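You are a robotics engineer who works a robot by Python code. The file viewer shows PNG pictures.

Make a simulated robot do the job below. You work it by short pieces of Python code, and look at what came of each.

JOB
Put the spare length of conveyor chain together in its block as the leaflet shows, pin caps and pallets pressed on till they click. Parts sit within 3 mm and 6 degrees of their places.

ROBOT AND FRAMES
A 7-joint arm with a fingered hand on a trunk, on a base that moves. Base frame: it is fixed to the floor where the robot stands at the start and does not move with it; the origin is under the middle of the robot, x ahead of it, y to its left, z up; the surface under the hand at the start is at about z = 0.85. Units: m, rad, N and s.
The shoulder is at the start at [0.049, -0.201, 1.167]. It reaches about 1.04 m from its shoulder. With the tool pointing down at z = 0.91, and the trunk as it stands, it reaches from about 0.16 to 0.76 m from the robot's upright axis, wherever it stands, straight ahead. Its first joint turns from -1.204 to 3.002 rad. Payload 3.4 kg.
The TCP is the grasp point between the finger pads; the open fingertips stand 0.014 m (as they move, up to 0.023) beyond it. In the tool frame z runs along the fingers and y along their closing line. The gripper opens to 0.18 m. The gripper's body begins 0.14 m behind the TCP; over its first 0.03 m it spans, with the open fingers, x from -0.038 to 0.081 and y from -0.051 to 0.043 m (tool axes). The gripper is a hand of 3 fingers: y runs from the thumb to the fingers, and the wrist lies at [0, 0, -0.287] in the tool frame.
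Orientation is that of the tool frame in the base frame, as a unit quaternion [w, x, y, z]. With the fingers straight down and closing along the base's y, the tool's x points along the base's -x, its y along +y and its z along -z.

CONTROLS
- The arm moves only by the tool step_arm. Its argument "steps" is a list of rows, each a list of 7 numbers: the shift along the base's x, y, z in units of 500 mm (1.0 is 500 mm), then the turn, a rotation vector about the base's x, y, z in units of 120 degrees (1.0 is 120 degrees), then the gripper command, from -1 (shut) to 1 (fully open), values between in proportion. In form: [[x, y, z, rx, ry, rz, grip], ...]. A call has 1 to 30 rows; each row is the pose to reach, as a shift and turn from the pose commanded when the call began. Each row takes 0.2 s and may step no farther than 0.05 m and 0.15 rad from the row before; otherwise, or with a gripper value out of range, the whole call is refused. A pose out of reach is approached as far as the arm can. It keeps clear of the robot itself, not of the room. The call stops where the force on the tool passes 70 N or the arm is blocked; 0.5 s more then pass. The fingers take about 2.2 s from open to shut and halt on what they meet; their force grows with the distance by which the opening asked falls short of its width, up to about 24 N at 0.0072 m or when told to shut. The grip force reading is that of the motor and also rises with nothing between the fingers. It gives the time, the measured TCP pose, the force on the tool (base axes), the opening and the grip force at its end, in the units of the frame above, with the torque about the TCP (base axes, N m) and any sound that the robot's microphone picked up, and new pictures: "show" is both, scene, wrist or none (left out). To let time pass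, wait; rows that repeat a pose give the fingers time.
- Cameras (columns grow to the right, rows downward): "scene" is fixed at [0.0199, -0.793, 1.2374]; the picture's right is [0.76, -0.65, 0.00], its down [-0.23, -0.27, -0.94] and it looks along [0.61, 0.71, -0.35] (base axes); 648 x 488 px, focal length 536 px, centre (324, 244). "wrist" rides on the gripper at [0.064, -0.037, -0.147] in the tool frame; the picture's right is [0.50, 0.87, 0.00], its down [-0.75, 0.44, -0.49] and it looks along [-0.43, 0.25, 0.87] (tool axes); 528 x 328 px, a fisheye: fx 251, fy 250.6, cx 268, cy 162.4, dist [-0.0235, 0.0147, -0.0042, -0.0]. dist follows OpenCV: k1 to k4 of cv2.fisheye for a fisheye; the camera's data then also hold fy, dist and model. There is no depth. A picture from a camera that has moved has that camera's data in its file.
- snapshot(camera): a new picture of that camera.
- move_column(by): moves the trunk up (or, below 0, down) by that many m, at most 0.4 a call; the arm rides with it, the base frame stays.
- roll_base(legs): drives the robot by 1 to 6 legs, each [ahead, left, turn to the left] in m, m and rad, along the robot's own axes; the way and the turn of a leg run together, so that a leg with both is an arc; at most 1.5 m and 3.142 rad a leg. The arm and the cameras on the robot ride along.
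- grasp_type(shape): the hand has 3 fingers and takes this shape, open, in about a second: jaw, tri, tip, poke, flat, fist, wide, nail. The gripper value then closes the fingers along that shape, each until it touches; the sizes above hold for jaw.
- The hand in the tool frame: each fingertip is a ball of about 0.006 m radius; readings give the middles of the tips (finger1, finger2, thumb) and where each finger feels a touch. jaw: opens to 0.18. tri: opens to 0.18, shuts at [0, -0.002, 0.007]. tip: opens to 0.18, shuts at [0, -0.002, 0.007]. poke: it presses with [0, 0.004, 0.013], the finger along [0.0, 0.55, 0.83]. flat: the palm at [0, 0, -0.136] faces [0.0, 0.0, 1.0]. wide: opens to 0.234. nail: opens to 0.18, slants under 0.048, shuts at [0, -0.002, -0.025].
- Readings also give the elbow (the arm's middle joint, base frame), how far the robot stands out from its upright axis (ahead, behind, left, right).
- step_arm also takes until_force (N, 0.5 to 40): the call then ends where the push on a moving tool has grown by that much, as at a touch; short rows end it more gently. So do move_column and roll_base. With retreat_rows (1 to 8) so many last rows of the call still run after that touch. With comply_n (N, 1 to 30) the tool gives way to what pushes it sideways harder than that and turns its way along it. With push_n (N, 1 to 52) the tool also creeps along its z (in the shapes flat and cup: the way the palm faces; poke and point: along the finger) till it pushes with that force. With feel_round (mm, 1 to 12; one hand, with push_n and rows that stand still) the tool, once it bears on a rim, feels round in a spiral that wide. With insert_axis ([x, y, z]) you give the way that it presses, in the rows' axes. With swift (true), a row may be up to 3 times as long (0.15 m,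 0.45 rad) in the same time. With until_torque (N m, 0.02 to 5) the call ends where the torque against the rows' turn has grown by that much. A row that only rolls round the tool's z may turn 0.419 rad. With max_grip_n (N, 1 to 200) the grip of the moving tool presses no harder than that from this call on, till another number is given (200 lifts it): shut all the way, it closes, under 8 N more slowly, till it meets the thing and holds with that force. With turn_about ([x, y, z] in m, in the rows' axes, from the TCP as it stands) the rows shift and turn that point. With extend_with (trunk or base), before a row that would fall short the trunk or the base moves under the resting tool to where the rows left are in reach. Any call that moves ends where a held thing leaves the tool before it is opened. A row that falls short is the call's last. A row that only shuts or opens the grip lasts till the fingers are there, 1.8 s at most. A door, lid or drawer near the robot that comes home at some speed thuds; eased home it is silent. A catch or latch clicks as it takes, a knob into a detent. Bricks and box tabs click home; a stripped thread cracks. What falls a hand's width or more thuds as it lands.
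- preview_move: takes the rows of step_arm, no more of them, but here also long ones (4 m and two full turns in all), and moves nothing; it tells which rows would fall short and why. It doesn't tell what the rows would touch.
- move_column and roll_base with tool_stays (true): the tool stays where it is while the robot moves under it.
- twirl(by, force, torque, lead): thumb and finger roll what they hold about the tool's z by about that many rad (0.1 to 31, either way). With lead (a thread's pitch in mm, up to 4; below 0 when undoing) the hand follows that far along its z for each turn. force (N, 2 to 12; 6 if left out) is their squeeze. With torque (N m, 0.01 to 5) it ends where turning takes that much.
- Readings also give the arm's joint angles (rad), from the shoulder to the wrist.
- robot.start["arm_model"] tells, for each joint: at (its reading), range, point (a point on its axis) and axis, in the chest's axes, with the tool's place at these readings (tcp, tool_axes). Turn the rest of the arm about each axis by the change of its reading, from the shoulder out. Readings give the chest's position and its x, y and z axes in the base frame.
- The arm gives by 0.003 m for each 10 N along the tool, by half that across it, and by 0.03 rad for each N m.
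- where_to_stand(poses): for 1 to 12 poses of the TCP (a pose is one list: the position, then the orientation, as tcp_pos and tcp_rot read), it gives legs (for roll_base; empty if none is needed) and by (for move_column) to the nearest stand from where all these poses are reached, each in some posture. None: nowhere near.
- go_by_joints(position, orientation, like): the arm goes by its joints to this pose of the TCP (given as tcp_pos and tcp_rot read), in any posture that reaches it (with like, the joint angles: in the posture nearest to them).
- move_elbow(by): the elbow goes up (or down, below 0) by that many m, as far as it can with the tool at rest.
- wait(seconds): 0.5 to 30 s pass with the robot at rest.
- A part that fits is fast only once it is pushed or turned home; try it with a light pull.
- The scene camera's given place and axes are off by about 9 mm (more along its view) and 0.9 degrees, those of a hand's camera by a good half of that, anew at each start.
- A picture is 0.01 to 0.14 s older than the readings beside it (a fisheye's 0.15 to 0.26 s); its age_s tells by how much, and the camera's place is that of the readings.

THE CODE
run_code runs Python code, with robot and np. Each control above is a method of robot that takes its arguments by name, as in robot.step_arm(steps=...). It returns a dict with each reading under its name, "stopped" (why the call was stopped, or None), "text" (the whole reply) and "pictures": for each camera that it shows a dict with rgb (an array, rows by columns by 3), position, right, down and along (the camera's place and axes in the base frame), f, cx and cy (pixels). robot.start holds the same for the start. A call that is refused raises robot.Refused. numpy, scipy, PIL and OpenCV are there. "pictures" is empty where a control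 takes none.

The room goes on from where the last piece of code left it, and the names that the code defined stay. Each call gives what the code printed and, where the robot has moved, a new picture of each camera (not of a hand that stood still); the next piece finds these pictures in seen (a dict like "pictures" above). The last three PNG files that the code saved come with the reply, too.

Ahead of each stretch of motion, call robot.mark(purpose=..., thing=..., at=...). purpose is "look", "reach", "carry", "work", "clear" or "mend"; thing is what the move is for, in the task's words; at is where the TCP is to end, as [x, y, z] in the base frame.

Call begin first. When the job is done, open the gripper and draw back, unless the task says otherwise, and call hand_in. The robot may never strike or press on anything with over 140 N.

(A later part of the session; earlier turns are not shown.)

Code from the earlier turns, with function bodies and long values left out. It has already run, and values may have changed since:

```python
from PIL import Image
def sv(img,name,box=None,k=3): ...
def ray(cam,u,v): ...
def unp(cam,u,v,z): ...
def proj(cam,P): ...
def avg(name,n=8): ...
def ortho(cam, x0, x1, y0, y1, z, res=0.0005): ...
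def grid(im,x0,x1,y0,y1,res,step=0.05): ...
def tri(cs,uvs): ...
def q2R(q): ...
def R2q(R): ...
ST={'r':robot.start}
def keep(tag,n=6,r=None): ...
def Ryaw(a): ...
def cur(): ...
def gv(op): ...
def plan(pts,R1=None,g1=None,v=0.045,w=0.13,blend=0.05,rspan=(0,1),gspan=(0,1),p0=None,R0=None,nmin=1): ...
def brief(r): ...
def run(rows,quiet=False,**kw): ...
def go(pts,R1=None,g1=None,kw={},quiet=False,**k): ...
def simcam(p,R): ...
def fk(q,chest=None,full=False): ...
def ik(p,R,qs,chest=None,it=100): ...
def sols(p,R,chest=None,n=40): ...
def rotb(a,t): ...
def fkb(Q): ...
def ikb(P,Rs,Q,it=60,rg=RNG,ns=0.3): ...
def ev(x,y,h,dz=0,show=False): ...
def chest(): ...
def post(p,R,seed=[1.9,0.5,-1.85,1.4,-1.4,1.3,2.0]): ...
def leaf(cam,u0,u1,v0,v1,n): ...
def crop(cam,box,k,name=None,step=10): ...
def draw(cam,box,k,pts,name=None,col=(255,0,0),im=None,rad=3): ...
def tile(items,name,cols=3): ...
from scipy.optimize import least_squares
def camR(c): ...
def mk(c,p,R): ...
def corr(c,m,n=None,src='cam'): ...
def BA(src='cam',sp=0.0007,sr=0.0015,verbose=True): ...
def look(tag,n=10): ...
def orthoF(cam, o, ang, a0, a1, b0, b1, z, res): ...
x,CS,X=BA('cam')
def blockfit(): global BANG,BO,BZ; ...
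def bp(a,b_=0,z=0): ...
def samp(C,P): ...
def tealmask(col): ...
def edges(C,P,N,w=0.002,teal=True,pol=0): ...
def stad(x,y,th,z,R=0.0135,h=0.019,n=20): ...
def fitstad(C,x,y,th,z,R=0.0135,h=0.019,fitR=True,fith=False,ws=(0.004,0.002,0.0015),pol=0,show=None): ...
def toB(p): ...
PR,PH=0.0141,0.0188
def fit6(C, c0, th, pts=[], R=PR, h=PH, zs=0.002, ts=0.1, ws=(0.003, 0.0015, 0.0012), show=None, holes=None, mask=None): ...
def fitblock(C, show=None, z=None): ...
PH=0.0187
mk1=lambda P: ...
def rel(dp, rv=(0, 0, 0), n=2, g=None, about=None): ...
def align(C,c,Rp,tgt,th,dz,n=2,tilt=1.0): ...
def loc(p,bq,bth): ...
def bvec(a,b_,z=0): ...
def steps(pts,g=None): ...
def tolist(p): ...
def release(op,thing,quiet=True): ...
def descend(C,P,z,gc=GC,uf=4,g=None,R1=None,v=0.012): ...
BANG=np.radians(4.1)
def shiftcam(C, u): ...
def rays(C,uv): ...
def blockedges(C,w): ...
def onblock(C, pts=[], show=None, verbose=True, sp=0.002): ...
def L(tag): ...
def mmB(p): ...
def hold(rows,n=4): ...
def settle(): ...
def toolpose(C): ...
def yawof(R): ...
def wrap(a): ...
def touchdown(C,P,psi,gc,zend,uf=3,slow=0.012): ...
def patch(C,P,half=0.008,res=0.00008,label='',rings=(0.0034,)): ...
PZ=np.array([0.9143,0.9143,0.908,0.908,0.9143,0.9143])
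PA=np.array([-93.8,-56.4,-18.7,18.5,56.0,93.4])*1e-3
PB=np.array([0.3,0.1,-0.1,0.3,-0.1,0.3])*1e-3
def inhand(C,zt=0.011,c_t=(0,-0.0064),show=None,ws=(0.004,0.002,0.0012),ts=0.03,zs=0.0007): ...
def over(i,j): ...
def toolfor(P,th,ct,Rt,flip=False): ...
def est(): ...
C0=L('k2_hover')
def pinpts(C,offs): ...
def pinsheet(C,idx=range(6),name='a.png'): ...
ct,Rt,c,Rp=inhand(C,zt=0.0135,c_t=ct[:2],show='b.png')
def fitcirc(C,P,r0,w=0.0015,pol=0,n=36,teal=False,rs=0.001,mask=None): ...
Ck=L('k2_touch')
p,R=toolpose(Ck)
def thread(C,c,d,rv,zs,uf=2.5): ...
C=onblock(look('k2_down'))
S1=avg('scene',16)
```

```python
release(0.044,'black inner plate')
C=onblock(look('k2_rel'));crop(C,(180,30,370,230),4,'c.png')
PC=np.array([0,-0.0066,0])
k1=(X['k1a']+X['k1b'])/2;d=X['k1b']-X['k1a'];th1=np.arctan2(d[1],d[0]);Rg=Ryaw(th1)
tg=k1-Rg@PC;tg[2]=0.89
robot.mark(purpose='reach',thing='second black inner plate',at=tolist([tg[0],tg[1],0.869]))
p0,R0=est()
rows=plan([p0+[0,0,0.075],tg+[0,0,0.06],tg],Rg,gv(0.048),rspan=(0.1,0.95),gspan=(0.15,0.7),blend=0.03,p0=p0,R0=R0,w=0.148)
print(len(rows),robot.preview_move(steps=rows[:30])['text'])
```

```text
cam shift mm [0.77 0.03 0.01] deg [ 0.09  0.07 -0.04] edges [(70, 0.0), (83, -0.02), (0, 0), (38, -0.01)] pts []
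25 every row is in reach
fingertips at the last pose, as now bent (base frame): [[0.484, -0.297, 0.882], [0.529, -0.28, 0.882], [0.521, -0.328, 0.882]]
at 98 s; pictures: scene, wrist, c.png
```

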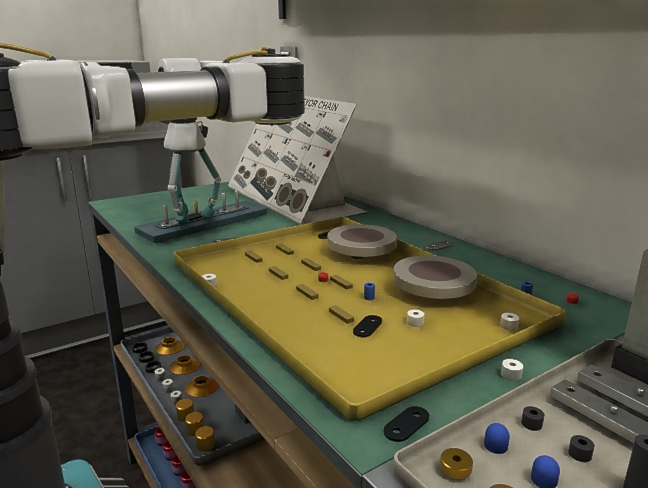

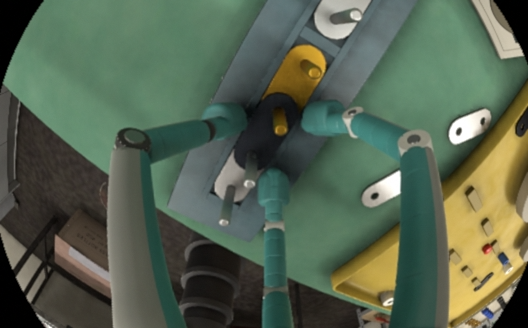

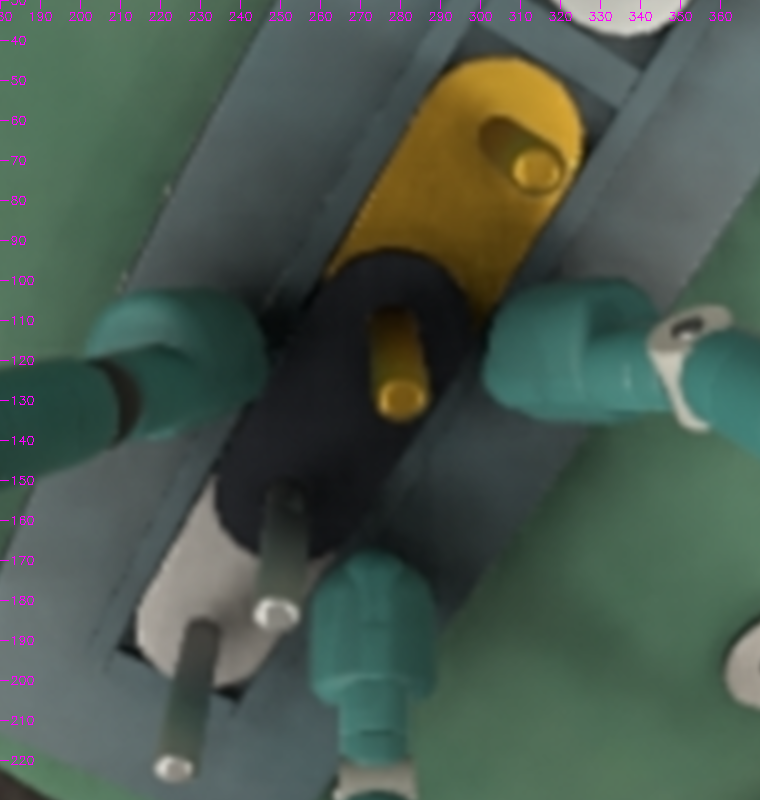

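```python
r=run(hold(rows))
C=look('k1_pre')
v=fitstad(C,k1[0],k1[1],th1,0.8563,R=PR,h=PH,fith=True,show='b.png')
sv(C['rgb'],'a.png',None,3)
```

```text
{'time': 104.3, 'stopped': None, 'tcp_pos': [0.5115, -0.3027, 0.8877], 'tcp_rot': [0.001, -0.183, 0.983, 0.002], 'ft_force': [0.0, -0.1, 0.4], 'ft_torque': [0.04, 0.02, -0.02], 'opening': 0.0475, 'finger_force': 0.1}
   mean force: [0.08, -0.11, -0.05]
   fingertips: [[0.0259, 0.0152, 0.0069], [-0.0253, 0.0155, 0.007], [0.0006, -0.0306, 0.0062]]
   joint angles: [1.696, 1.504, -1.578, 1.803, -1.564, 1.592, 1.499]
   joints allow a turn about the tool's z of: [1.396, -4.363]
stadium [ 0.5129 -0.3066] deg 21.81 R 14.18 h 18.88 n 72 med 0.12 mm
at 104 s; pictures: scene, wrist, b.png, a.png
```

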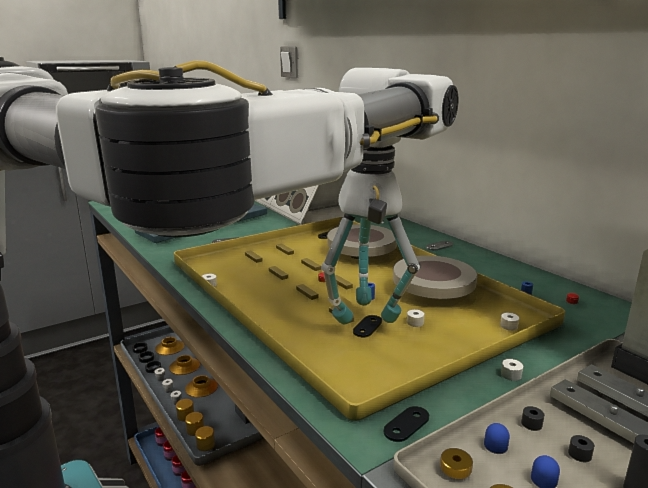

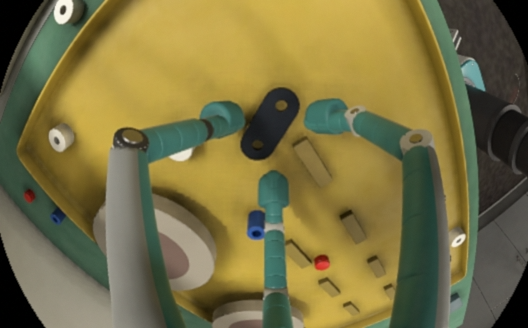

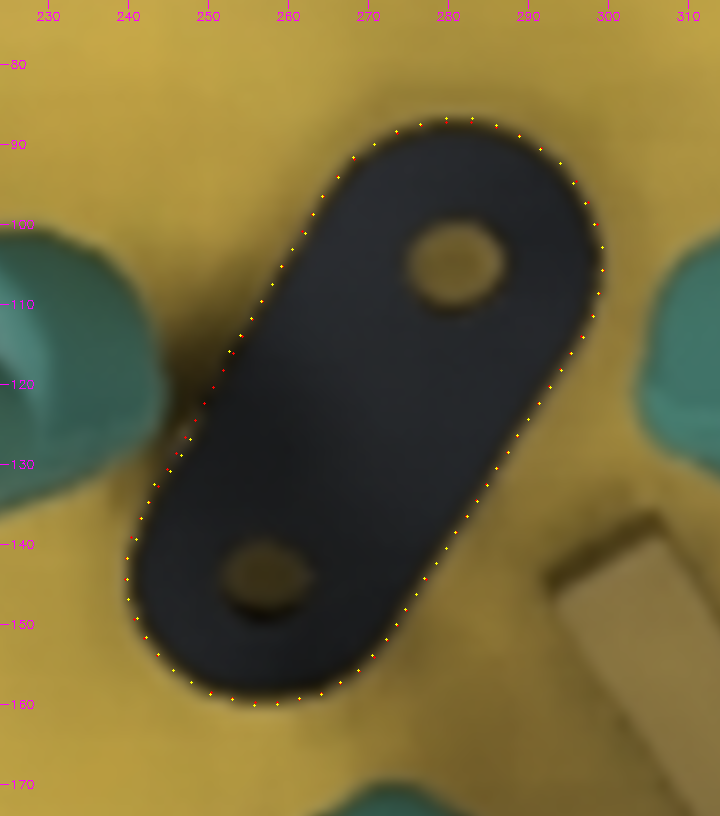

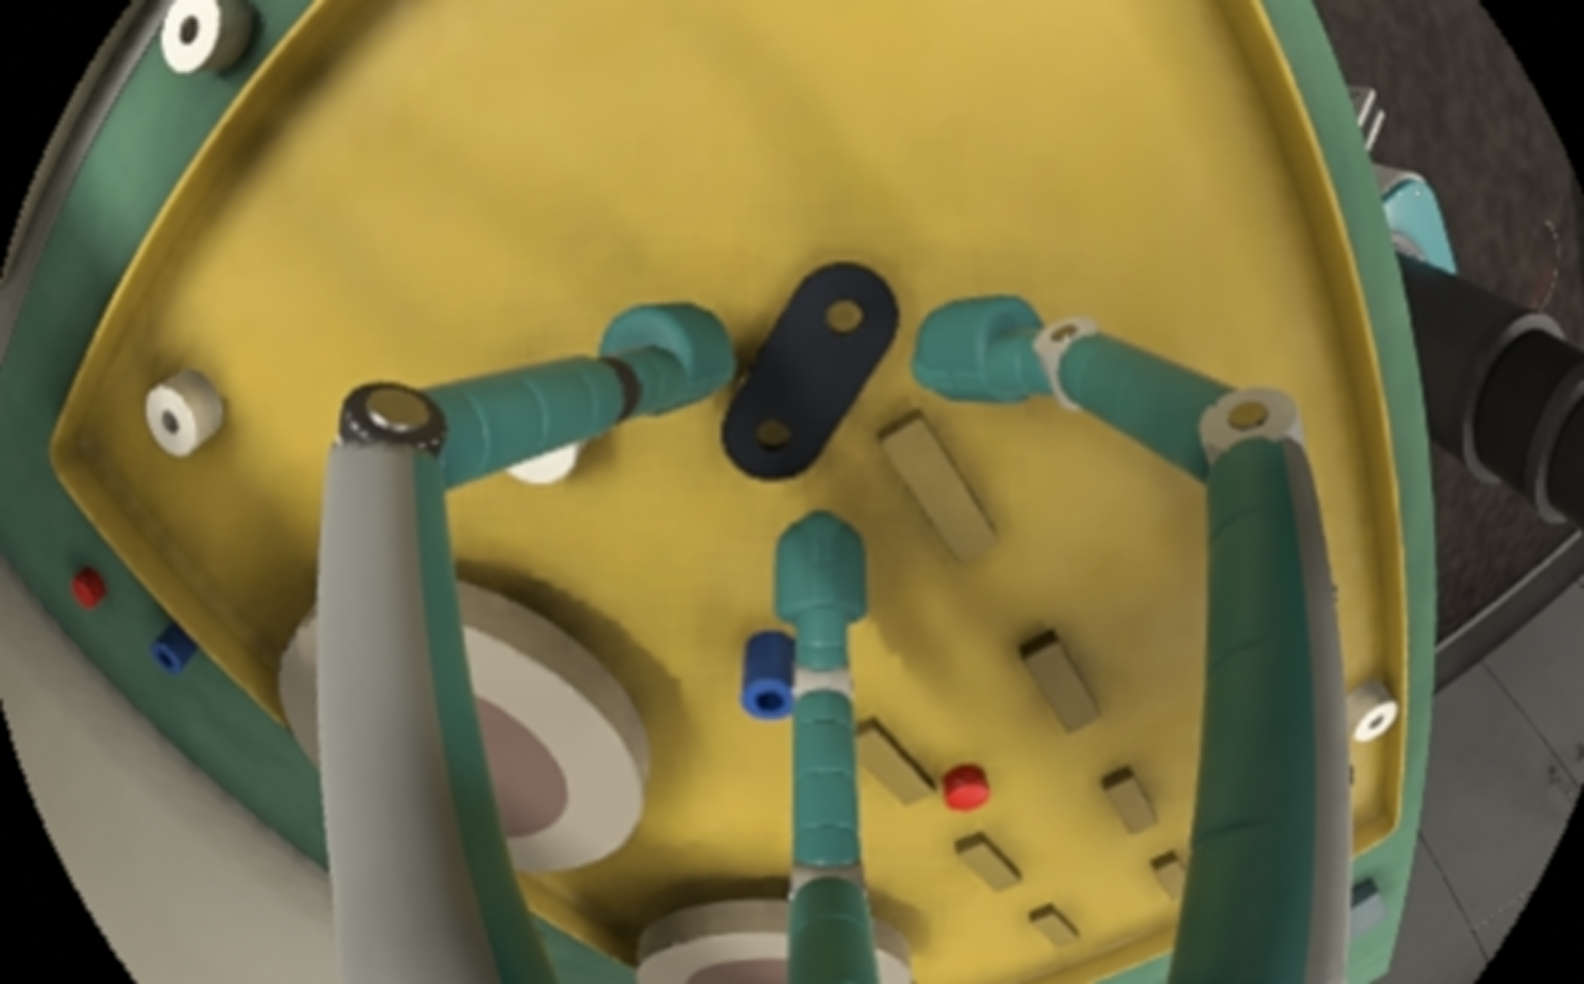

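```python
CT0=np.array([-0.0003,-0.0066,0.0141])
def closeplate():
    run(steps([[0,0,0]]*2),True,push_n=3)
    return run([[0,0,0,0,0,0,-1]]*2,push_n=2,max_grip_n=6)
def carryplate(i,j,flip,thing,zc=0.9143+0.005+0.0035,via=[],zt=0.025,lift=0.065):
    P,th=over(i,j);P[2]=zc;tg,Rb=toolfor(P,th,CT0,np.eye(3),flip)
    robot.mark(purpose='carry',thing=thing,at=tolist(tg-[0,0,0.03]))
    p0,R0=cur()
    rows=steps([[0,0,0.003],[0,0,0.009]])
    more=plan([p0+[0,0,lift]]+via+[tg+[0,0,zt],tg],Rb,rspan=(0.1,0.9),blend=0.03,v=0.042,w=0.145,p0=p0+[0,0,0.009],R0=R0)
    for m_ in more: m_[2]+=0.009/0.5
    rows+=more;print(len(rows))
    return run(hold(rows,min(4,30-len(rows))))
r=touchdown(C,np.r_[v[:2],0],v[2],PC,0.863)
print(r['tcp_pos'])
if abs(r['tcp_pos'][2]-0.869)<0.0025:
    r=closeplate()
    if 0.027<r['opening']<0.036:
        r=carryplate(3,4,True,'second black inner plate onto pins 4 and 5')
        C0=look('k1_hover');C=onblock(C0);pinsheet(C)
        ct,Rt,c,Rp=inhand(C,zt=0.0138,show='b.png')
```

```text
lateral mm [-1.12  2.15  0.  ] turn [-0.48  0.07  0.67] z 0.8896516270285046
{'time': 106.2, 'stopped': "stopped in row 6: the force on the tool changed by as much as was asked; the commanded pose now lies on the row's line, as far along as the tool got", 'tcp_pos': [0.5102, -0.3002, 0.869], 'tcp_rot': [0.0, -0.186, 0.983, -0.004], 'ft_force': [0.3, -0.7, 1.9], 'ft_torque': [0.02, 0.0, 0.02], 'opening': 0.0468, 'finger_force': 0.1}
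   fingertips: [[0.0257, 0.0152, 0.0082], [-0.0253, 0.0155, 0.007], [0.0006, -0.0306, 0.0062]]
   touch: [[0.0248, 0.0166, 0.0147], [-0.0256, 0.0162, 0.0151], -]
   joint angles: [1.66, 1.501, -1.587, 1.819, -1.59, 1.552, 1.51]
   joints allow a turn about the tool's z of: [1.396, -4.363]
   stopped in row 6: the force on the tool changed by as much as was asked; the commanded pose now lies on the row's line, as far along as the tool got
[0.5102, -0.3002, 0.869]
{'time': 108.2, 'stopped': None, 'tcp_pos': [0.51, -0.3004, 0.8693], 'tcp_rot': [0.0, -0.186, 0.983, -0.005], 'ft_force': [-0.6, -0.2, 4.1], 'ft_torque': [-0.07, -0.01, 0.0], 'opening': 0.0309, 'finger_force': 5.6}
   mean force: [-0.02, 0.47, 2.41]
   fingertips: [[0.0132, 0.0112, 0.0047], [-0.0138, 0.0108, 0.0056], [0.0005, -0.0189, 0.0063]]
   touch: [[0.0146, 0.0071, 0.0116], [-0.0157, 0.0066, 0.0116], [0.0002, -0.02, 0.0119]]
   joint angles: [1.66, 1.503, -1.587, 1.82, -1.592, 1.552, 1.511]
   joints allow a turn about the tool's z of: [1.396, -4.363]
20
{'time': 113.0, 'stopped': None, 'tcp_pos': [0.6048, 0.299, 0.9364], 'tcp_rot': [0.0, -0.034, 0.999, 0.003], 'ft_force': [0.7, -0.6, -1.1], 'ft_torque': [0.0, 0.01, 0.0], 'opening': 0.0298, 'finger_force': 5.9}
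   mean force: [0.11, 0.05, -0.71]
   fingertips: [[0.0112, 0.0099, 0.0045], [-0.0118, 0.0099, 0.0053], [-0.0007, -0.0199, 0.006]]
   touch: [[0.0118, 0.0067, 0.012], [-0.013, 0.0072, 0.0117], [0.0016, -0.0209, 0.0124]]
   joint angles: [1.763, 0.066, -1.55, 1.278, -1.491, 1.618, 2.714]
   joints allow a turn about the tool's z of: [0.349, -5.585]
cam shift mm [-1.38 -2.38 -1.53] deg [ 0.07  0.52 -0.06] edges [(80, 0.02), (72, 0.02), (40, -0.01), (0, 0)] pts []
pose [0.6062 0.2909 0.9234] tilt [ 0.17 -0.29] yaw -175.82 n 37 med 0.12 pts []
in hand [ 0.2  -7.38 14.04] yaw -0.25
at 113 s; pictures: scene, wrist, a.png, b.png
```

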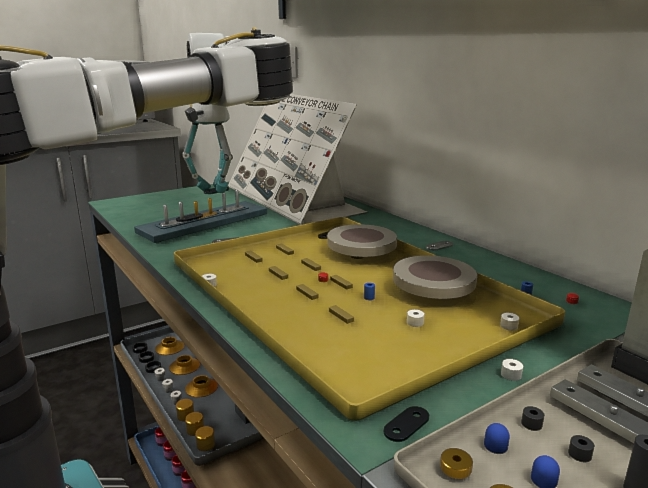

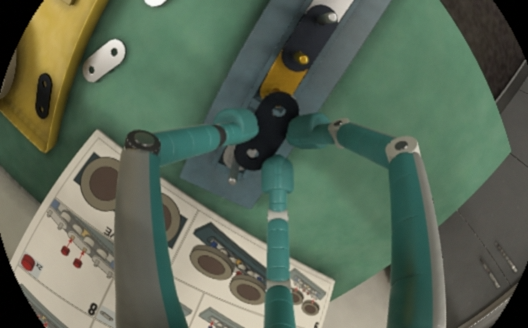

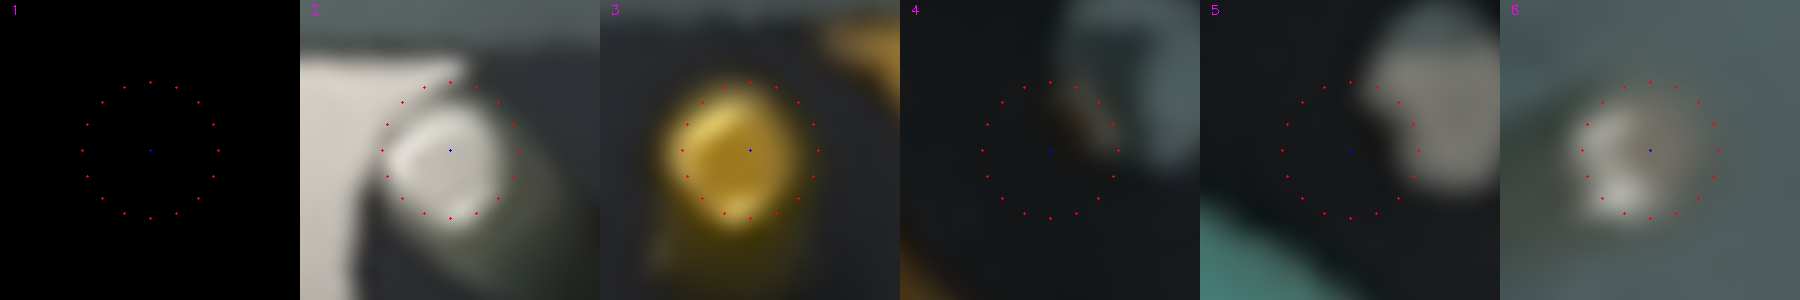

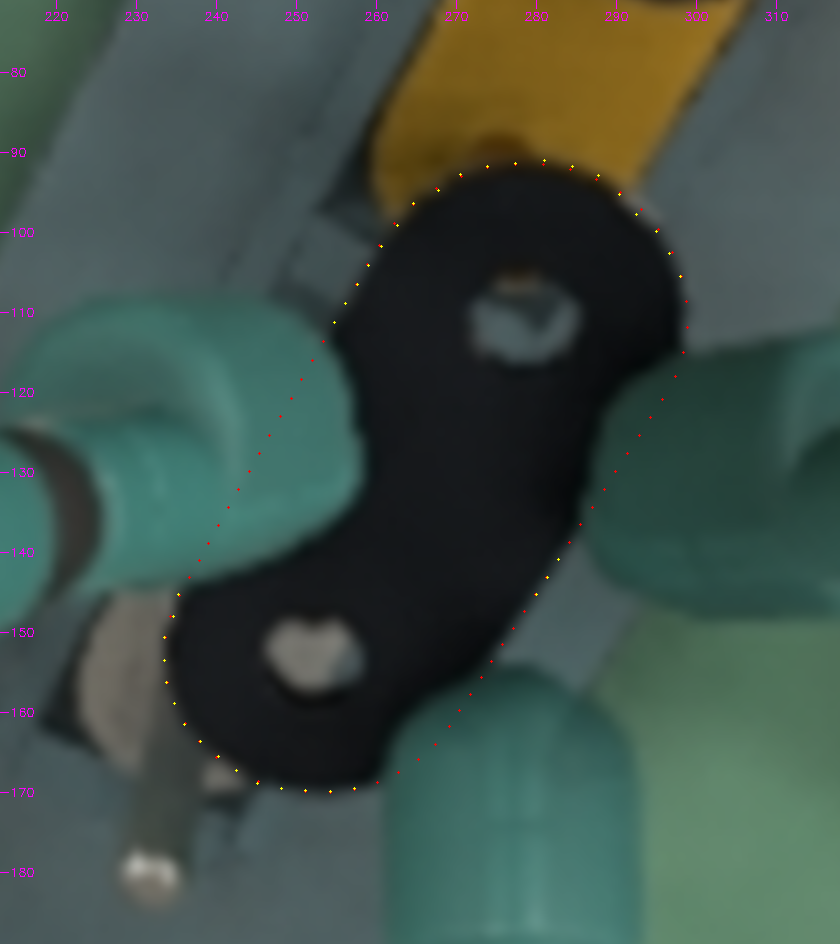

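```python
C=onblock(C0,pinpts(C,{2:(-0.1,-0.8),3:(-0.9,-0.5),6:(0.0,0.1)}))
def platefix(C,i,j,zt=0.0138,show='b.png',uvs=None):
    ct,Rt,c,Rp=inhand(C,zt=zt,show=show)
    hs=[]
    for k,s_ in enumerate((-1,1)):
        h=c+Rp@np.array([s_*0.01875,0,-0.0015])
        o=fitcirc(C,h,0.0039,pol=-1,rs=0.0003) if uvs is None else (unp(C,*uvs[k],h[2]),0,0,0)
        hs.append(o[0]);print('hole',mmB(o[0]),'model',mmB(h),np.round(o[1:],4))
    hs=sorted(hs,key=lambda h:toB(h)[0]);d=hs[1]-hs[0];thh=np.arctan2(d[1],d[0]);tho=np.arctan2(Rp[1,0],Rp[0,0]);tho=thh+wrap(2*(tho-thh))/2
    P,th=over(i,j);ch=(hs[0]+hs[1])/2
    print('spacing %.2f'%(np.linalg.norm(d)*1e3),'by holes',(toB(P)-toB(ch))*1e3,'%.2f'%np.degrees(th-thh),'by outline',(toB(P)-toB(c))*1e3,'%.2f'%np.degrees(th-tho),'z',c[2])
    return c,P-(ch+c)/2,th-(thh+tho)/2
c,d,dth=platefix(C,3,4);pinsheet(C)
```

```text
cam shift mm [-0.68 -1.37 -1.45] deg [0.05 0.27 0.04] edges [(80, -0.0), (72, -0.0), (39, 0.03), (0, 0)] pts [ 0.9  0.1 -0.   0.8 -0.2 -0.3]
pose [0.6066 0.2912 0.9232] tilt [ 0.06 -0.22] yaw -175.87 n 37 med 0.11 pts []
in hand [ 0.19 -7.38 14.07] yaw -0.22
hole [57.6   1.18] model [57.54  1.45] [ 0.0039 36.      0.2423]
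hole [20.13  1.67] model [20.04  1.43] [ 0.0042 36.      0.2176]
spacing 37.47 by holes [-1.6147 -1.3291] 0.14 by outline [-1.5294 -1.3368] -0.64 z 0.923156857550794
at 113 s; pictures: b.png, a.png
```

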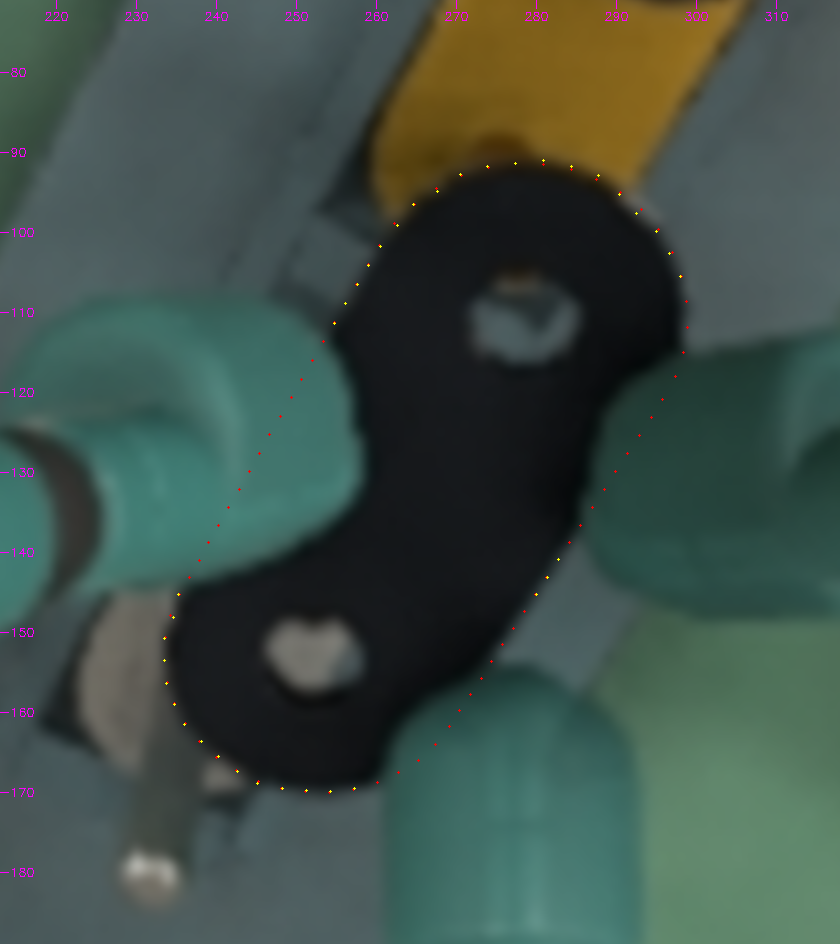

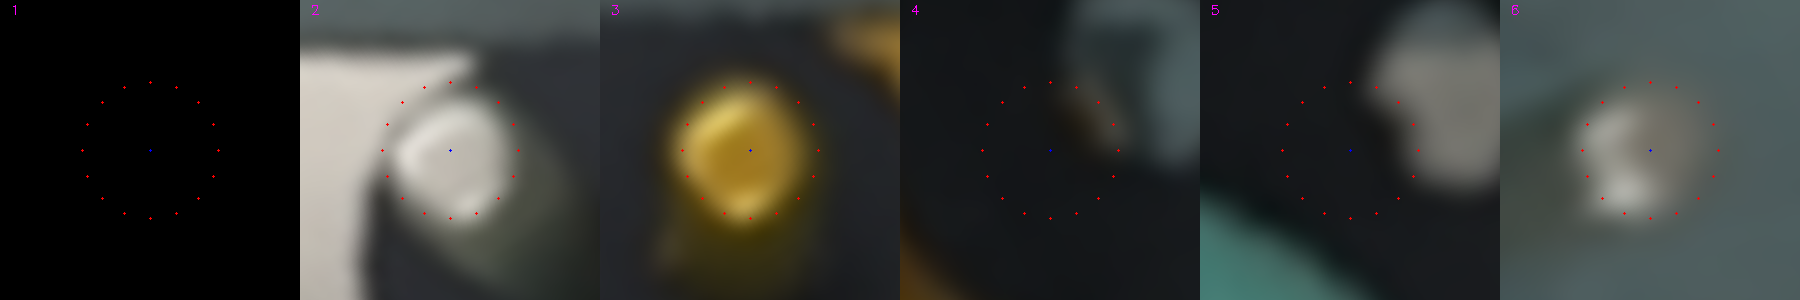

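```python
r=thread(C,c,d,[0,0,dth],[0.7,2,3.5,5,6.5,8,9.5,11,12.5,14,17,22,27,32,37,42,45,47,49,51,53])
C=onblock(look('k1_down'));print(toolpose(C)[0]);crop(C,(180,30,370,230),5,'b.png')
S1=avg('scene',16);crop(S1,(150,180,250,235),14,'c.png',step=5);
```

```text
{'time': 117.8, 'stopped': "stopped in row 21: the force on the tool changed by as much as was asked; the commanded pose now lies on the row's line, as far along as the tool got", 'tcp_pos': [0.6022, 0.2966, 0.8894], 'tcp_rot': [-0.001, -0.029, 1.0, 0.003], 'ft_force': [0.9, 0.3, -0.4], 'ft_torque': [0.03, 0.03, 0.02], 'opening': 0.0294, 'finger_force': 5.9}
   fingertips: [[0.0103, 0.0105, 0.0052], [-0.0118, 0.0099, 0.0053], [-0.0007, -0.0199, 0.006]]
   touch: [[0.0109, 0.0076, 0.0116], [-0.0133, 0.0064, 0.0117], [0.0014, -0.0205, 0.0129]]
   joint angles: [1.7, 0.075, -1.59, 1.299, -1.536, 1.559, 2.733]
   joints allow a turn about the tool's z of: [0.175, -5.585]
   stopped in row 21: the force on the tool changed by as much as was asked; the commanded pose now lies on the row's line, as far along as the tool got
cam shift mm [ 1.87  0.8  -1.89] deg [ 0.12 -0.03  0.43] edges [(82, -0.01), (73, -0.02), (22, 0.0), (0, 0)] pts []
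[0.6055 0.2968 0.8878]
at 118 s; pictures: scene, wrist, b.png, c.png
```

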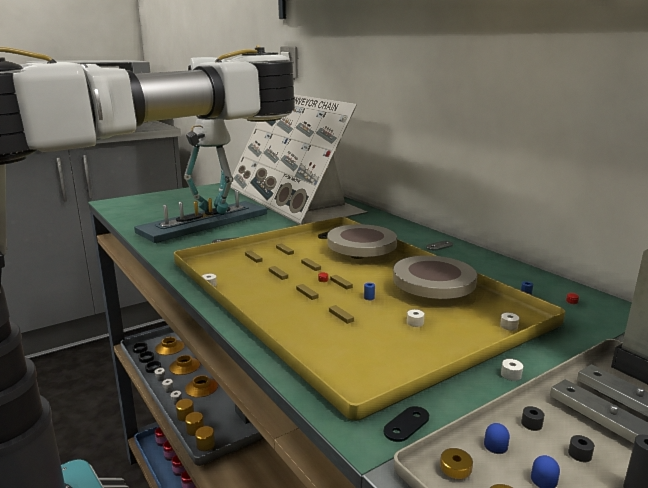

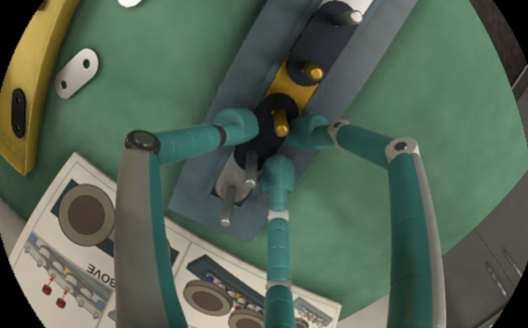

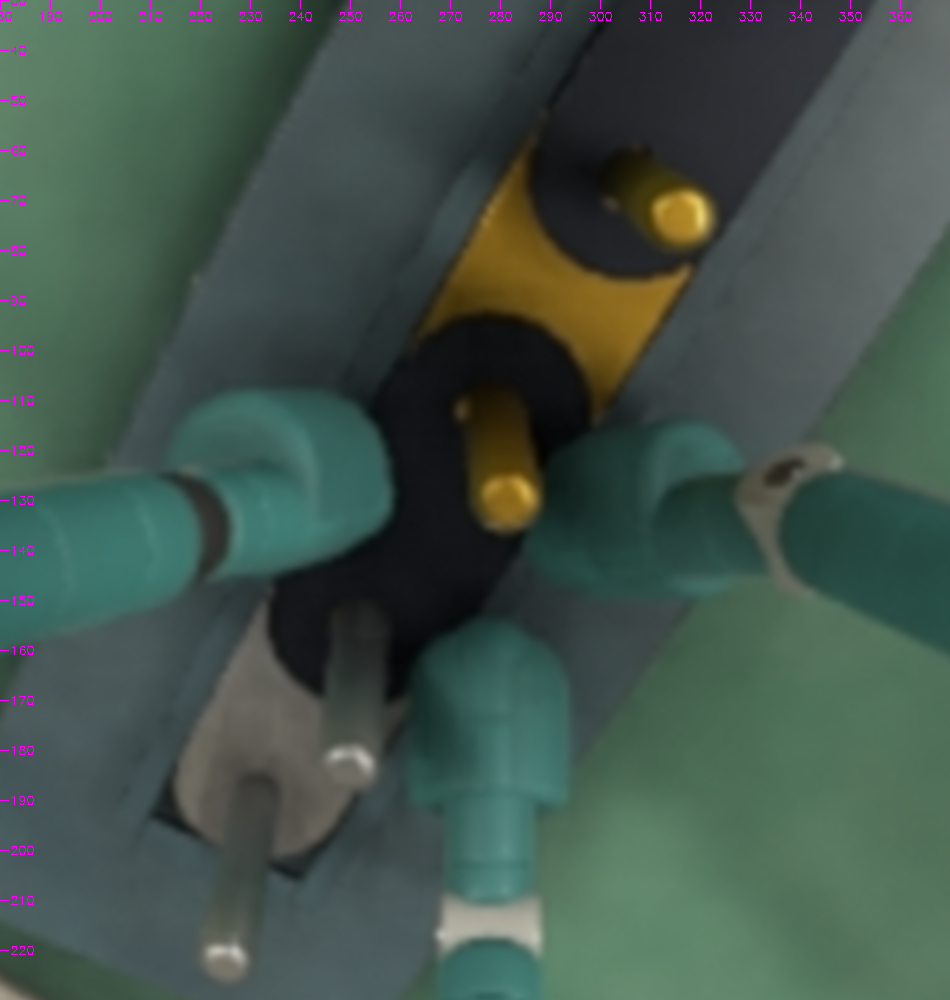

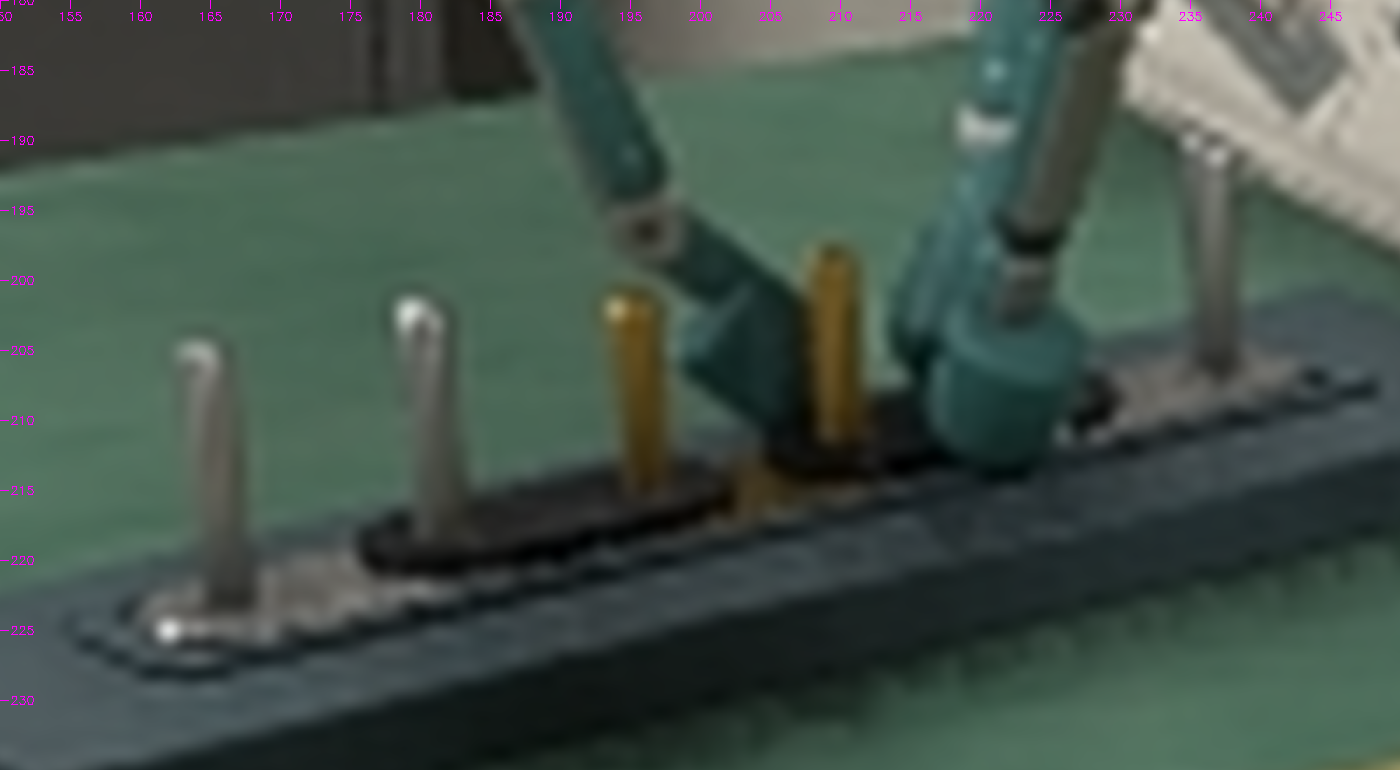

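```python
release(0.044,'second black inner plate')
C=look('k1_rel')
def omap(tags,cx,cy,half,z,res,name):
    b=(cx-half,cx+half,cy-half,cy+half)
    ims=[grid(ortho(L(t) if isinstance(t,str) else t,*b,z,res),*b,res,step=0.02) for t in tags]
    h=min(i.shape[0] for i in ims)
    Image.fromarray(np.concatenate([i[:h] for i in ims],1)).save(name)
omap(['B_pre','A_pre',CS['W1']],0.41,-0.03,0.06,0.872,0.0002,'a.png')
omap(['k2_pre','k1_pre',CS['W0']],0.62,-0.47,0.12,0.872,0.0004,'b.png')
omap(['k2_pre',CS['S'],CS['W0']],0.40,-0.48,0.09,0.872,0.0003,'c.png')
```

```text
at 119 s; pictures: scene, wrist, a.png, b.png, c.png
```

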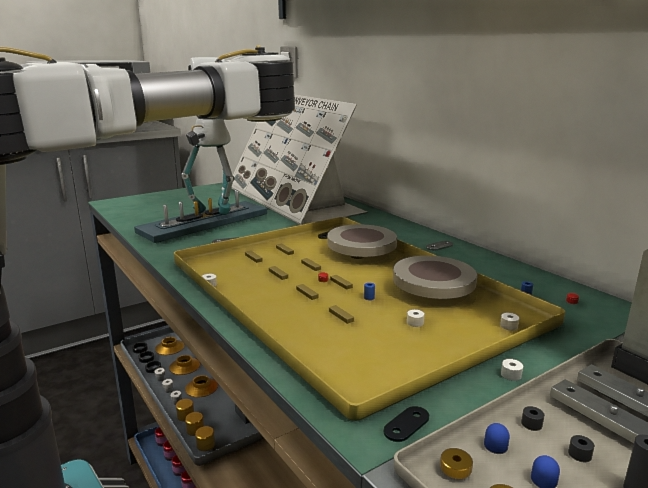

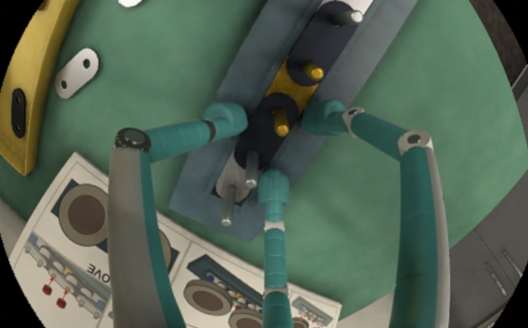

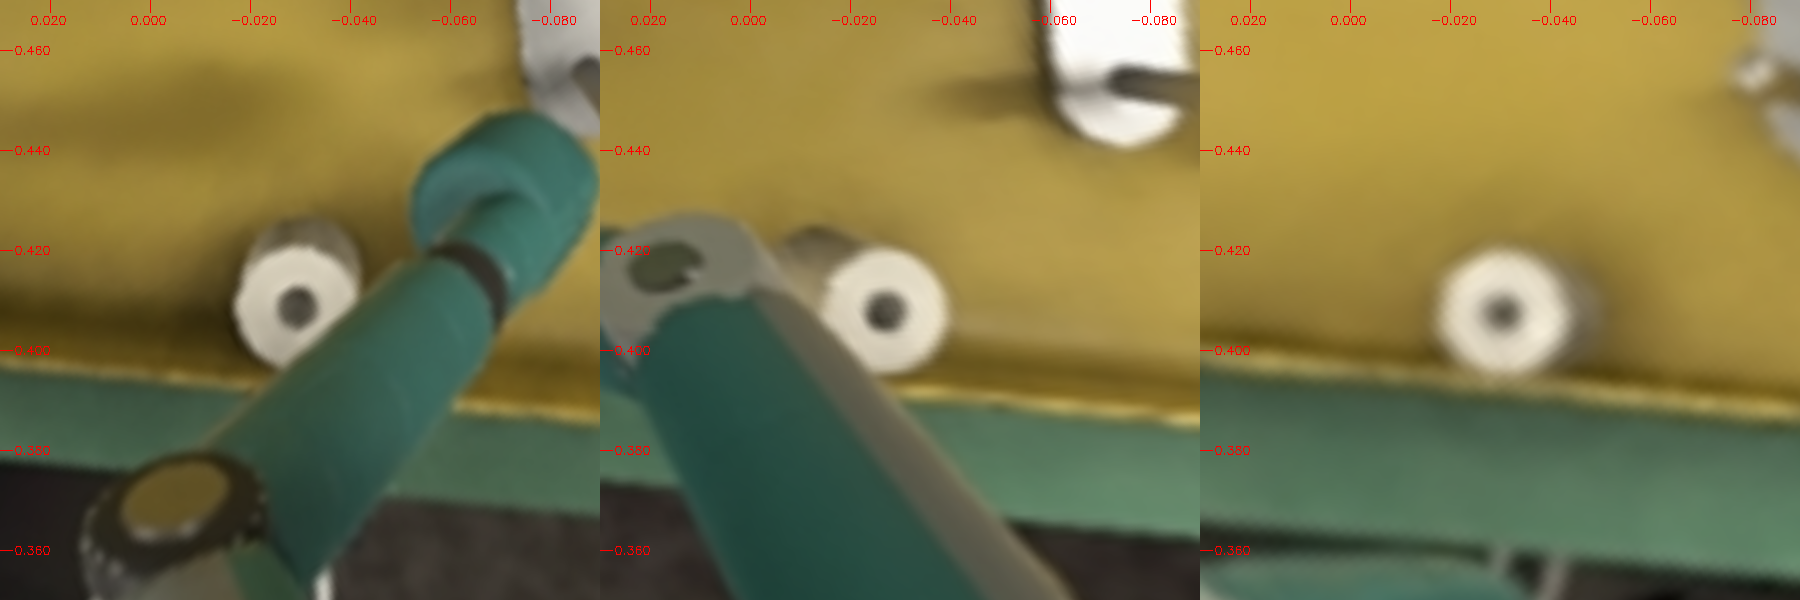

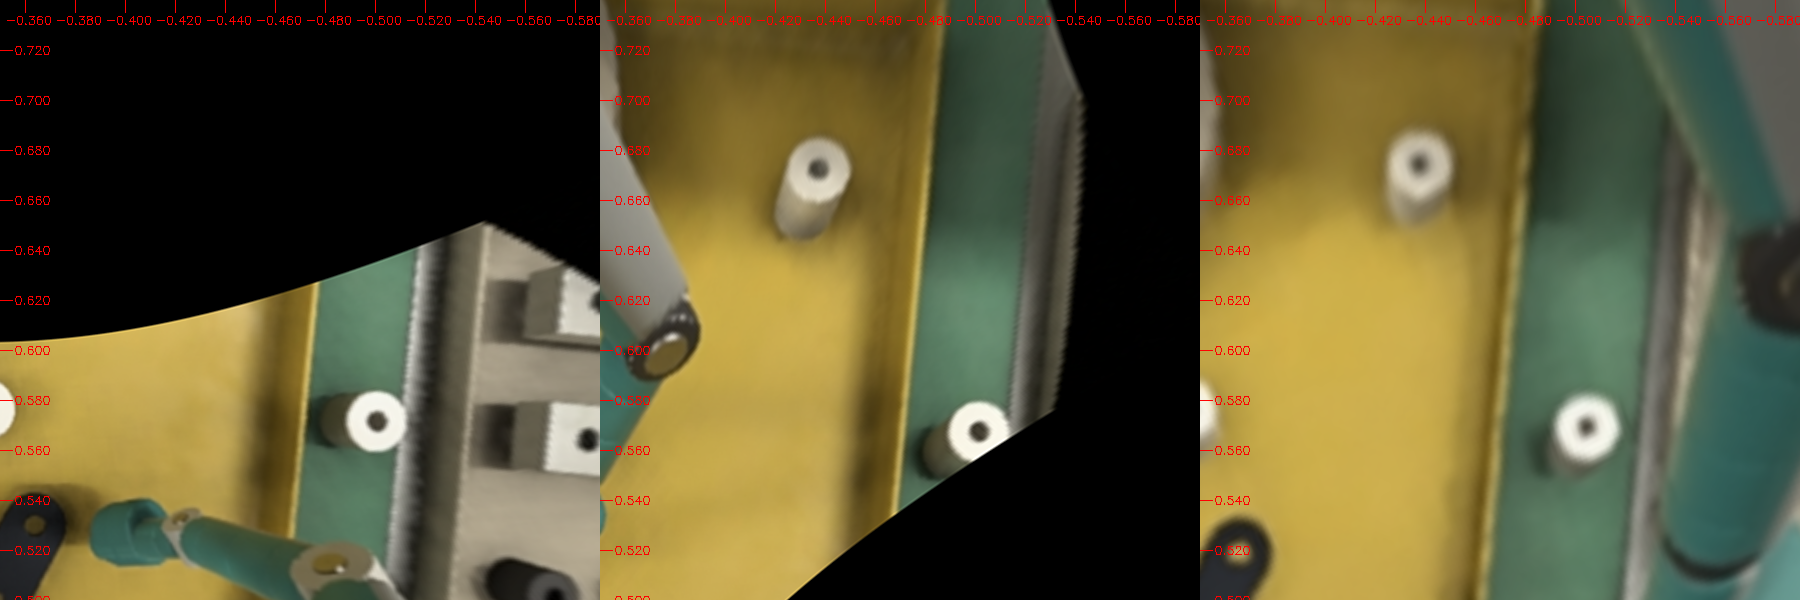

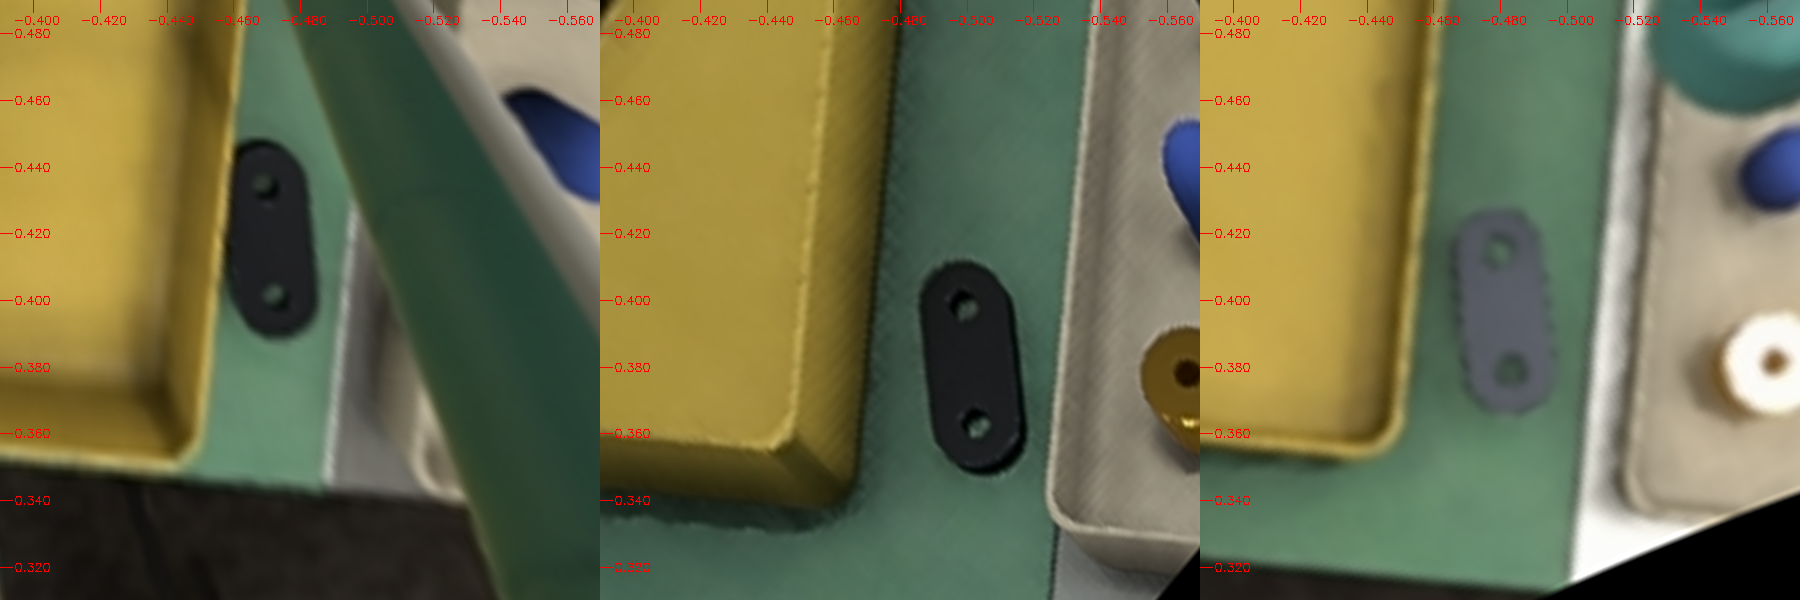

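```python
R1p=X['R1'].copy();Rg=Ryaw(np.radians(84.5))
tg=R1p+[0.0065,0,0];tg[2]=0.905
robot.mark(purpose='reach',thing='roller at the tray front wall',at=tolist([tg[0],tg[1],0.872]))
p0,R0=est()
r=run(plan([p0+[0,0,0.05],p0+[-0.025,-0.04,0.075]],None,blend=0.03,p0=p0,R0=R0),True)
r=robot.grasp_type(shape='tri');ST['r']=r;ST['g']=1.0
rows=plan([tg+[0,0,0.04],tg],Rg,gv(0.036),rspan=(0,0.9),gspan=(0,0.75),blend=0.03,nmin=13)
r=run(hold(rows))
C=look('R1_pre');crop(C,(170,40,380,220),6,'a.png')
S1=avg('scene',16);crop(S1,(160,190,270,300),9,'c.png',step=5);
```

```text
{'time': 124.8, 'stopped': None, 'tcp_pos': [0.4133, -0.0282, 0.9044], 'tcp_rot': [0.002, -0.674, 0.739, 0.002], 'ft_force': [1.0, 0.3, 0.6], 'ft_torque': [-0.01, -0.02, 0.03], 'opening': 0.0353, 'finger_force': 0.2}
   mean force: [0.0, 0.58, -0.44]
   fingertips: [[0.0214, 0.0117, 0.0071], [-0.0211, 0.0123, 0.0077], [0.0001, -0.0248, 0.007]]
   joint angles: [1.62, 1.058, -1.436, 2.332, -1.524, 1.656, 1.363]
   joints allow a turn about the tool's z of: [1.571, -4.363]
at 125 s; pictures: scene, wrist, a.png, c.png
```

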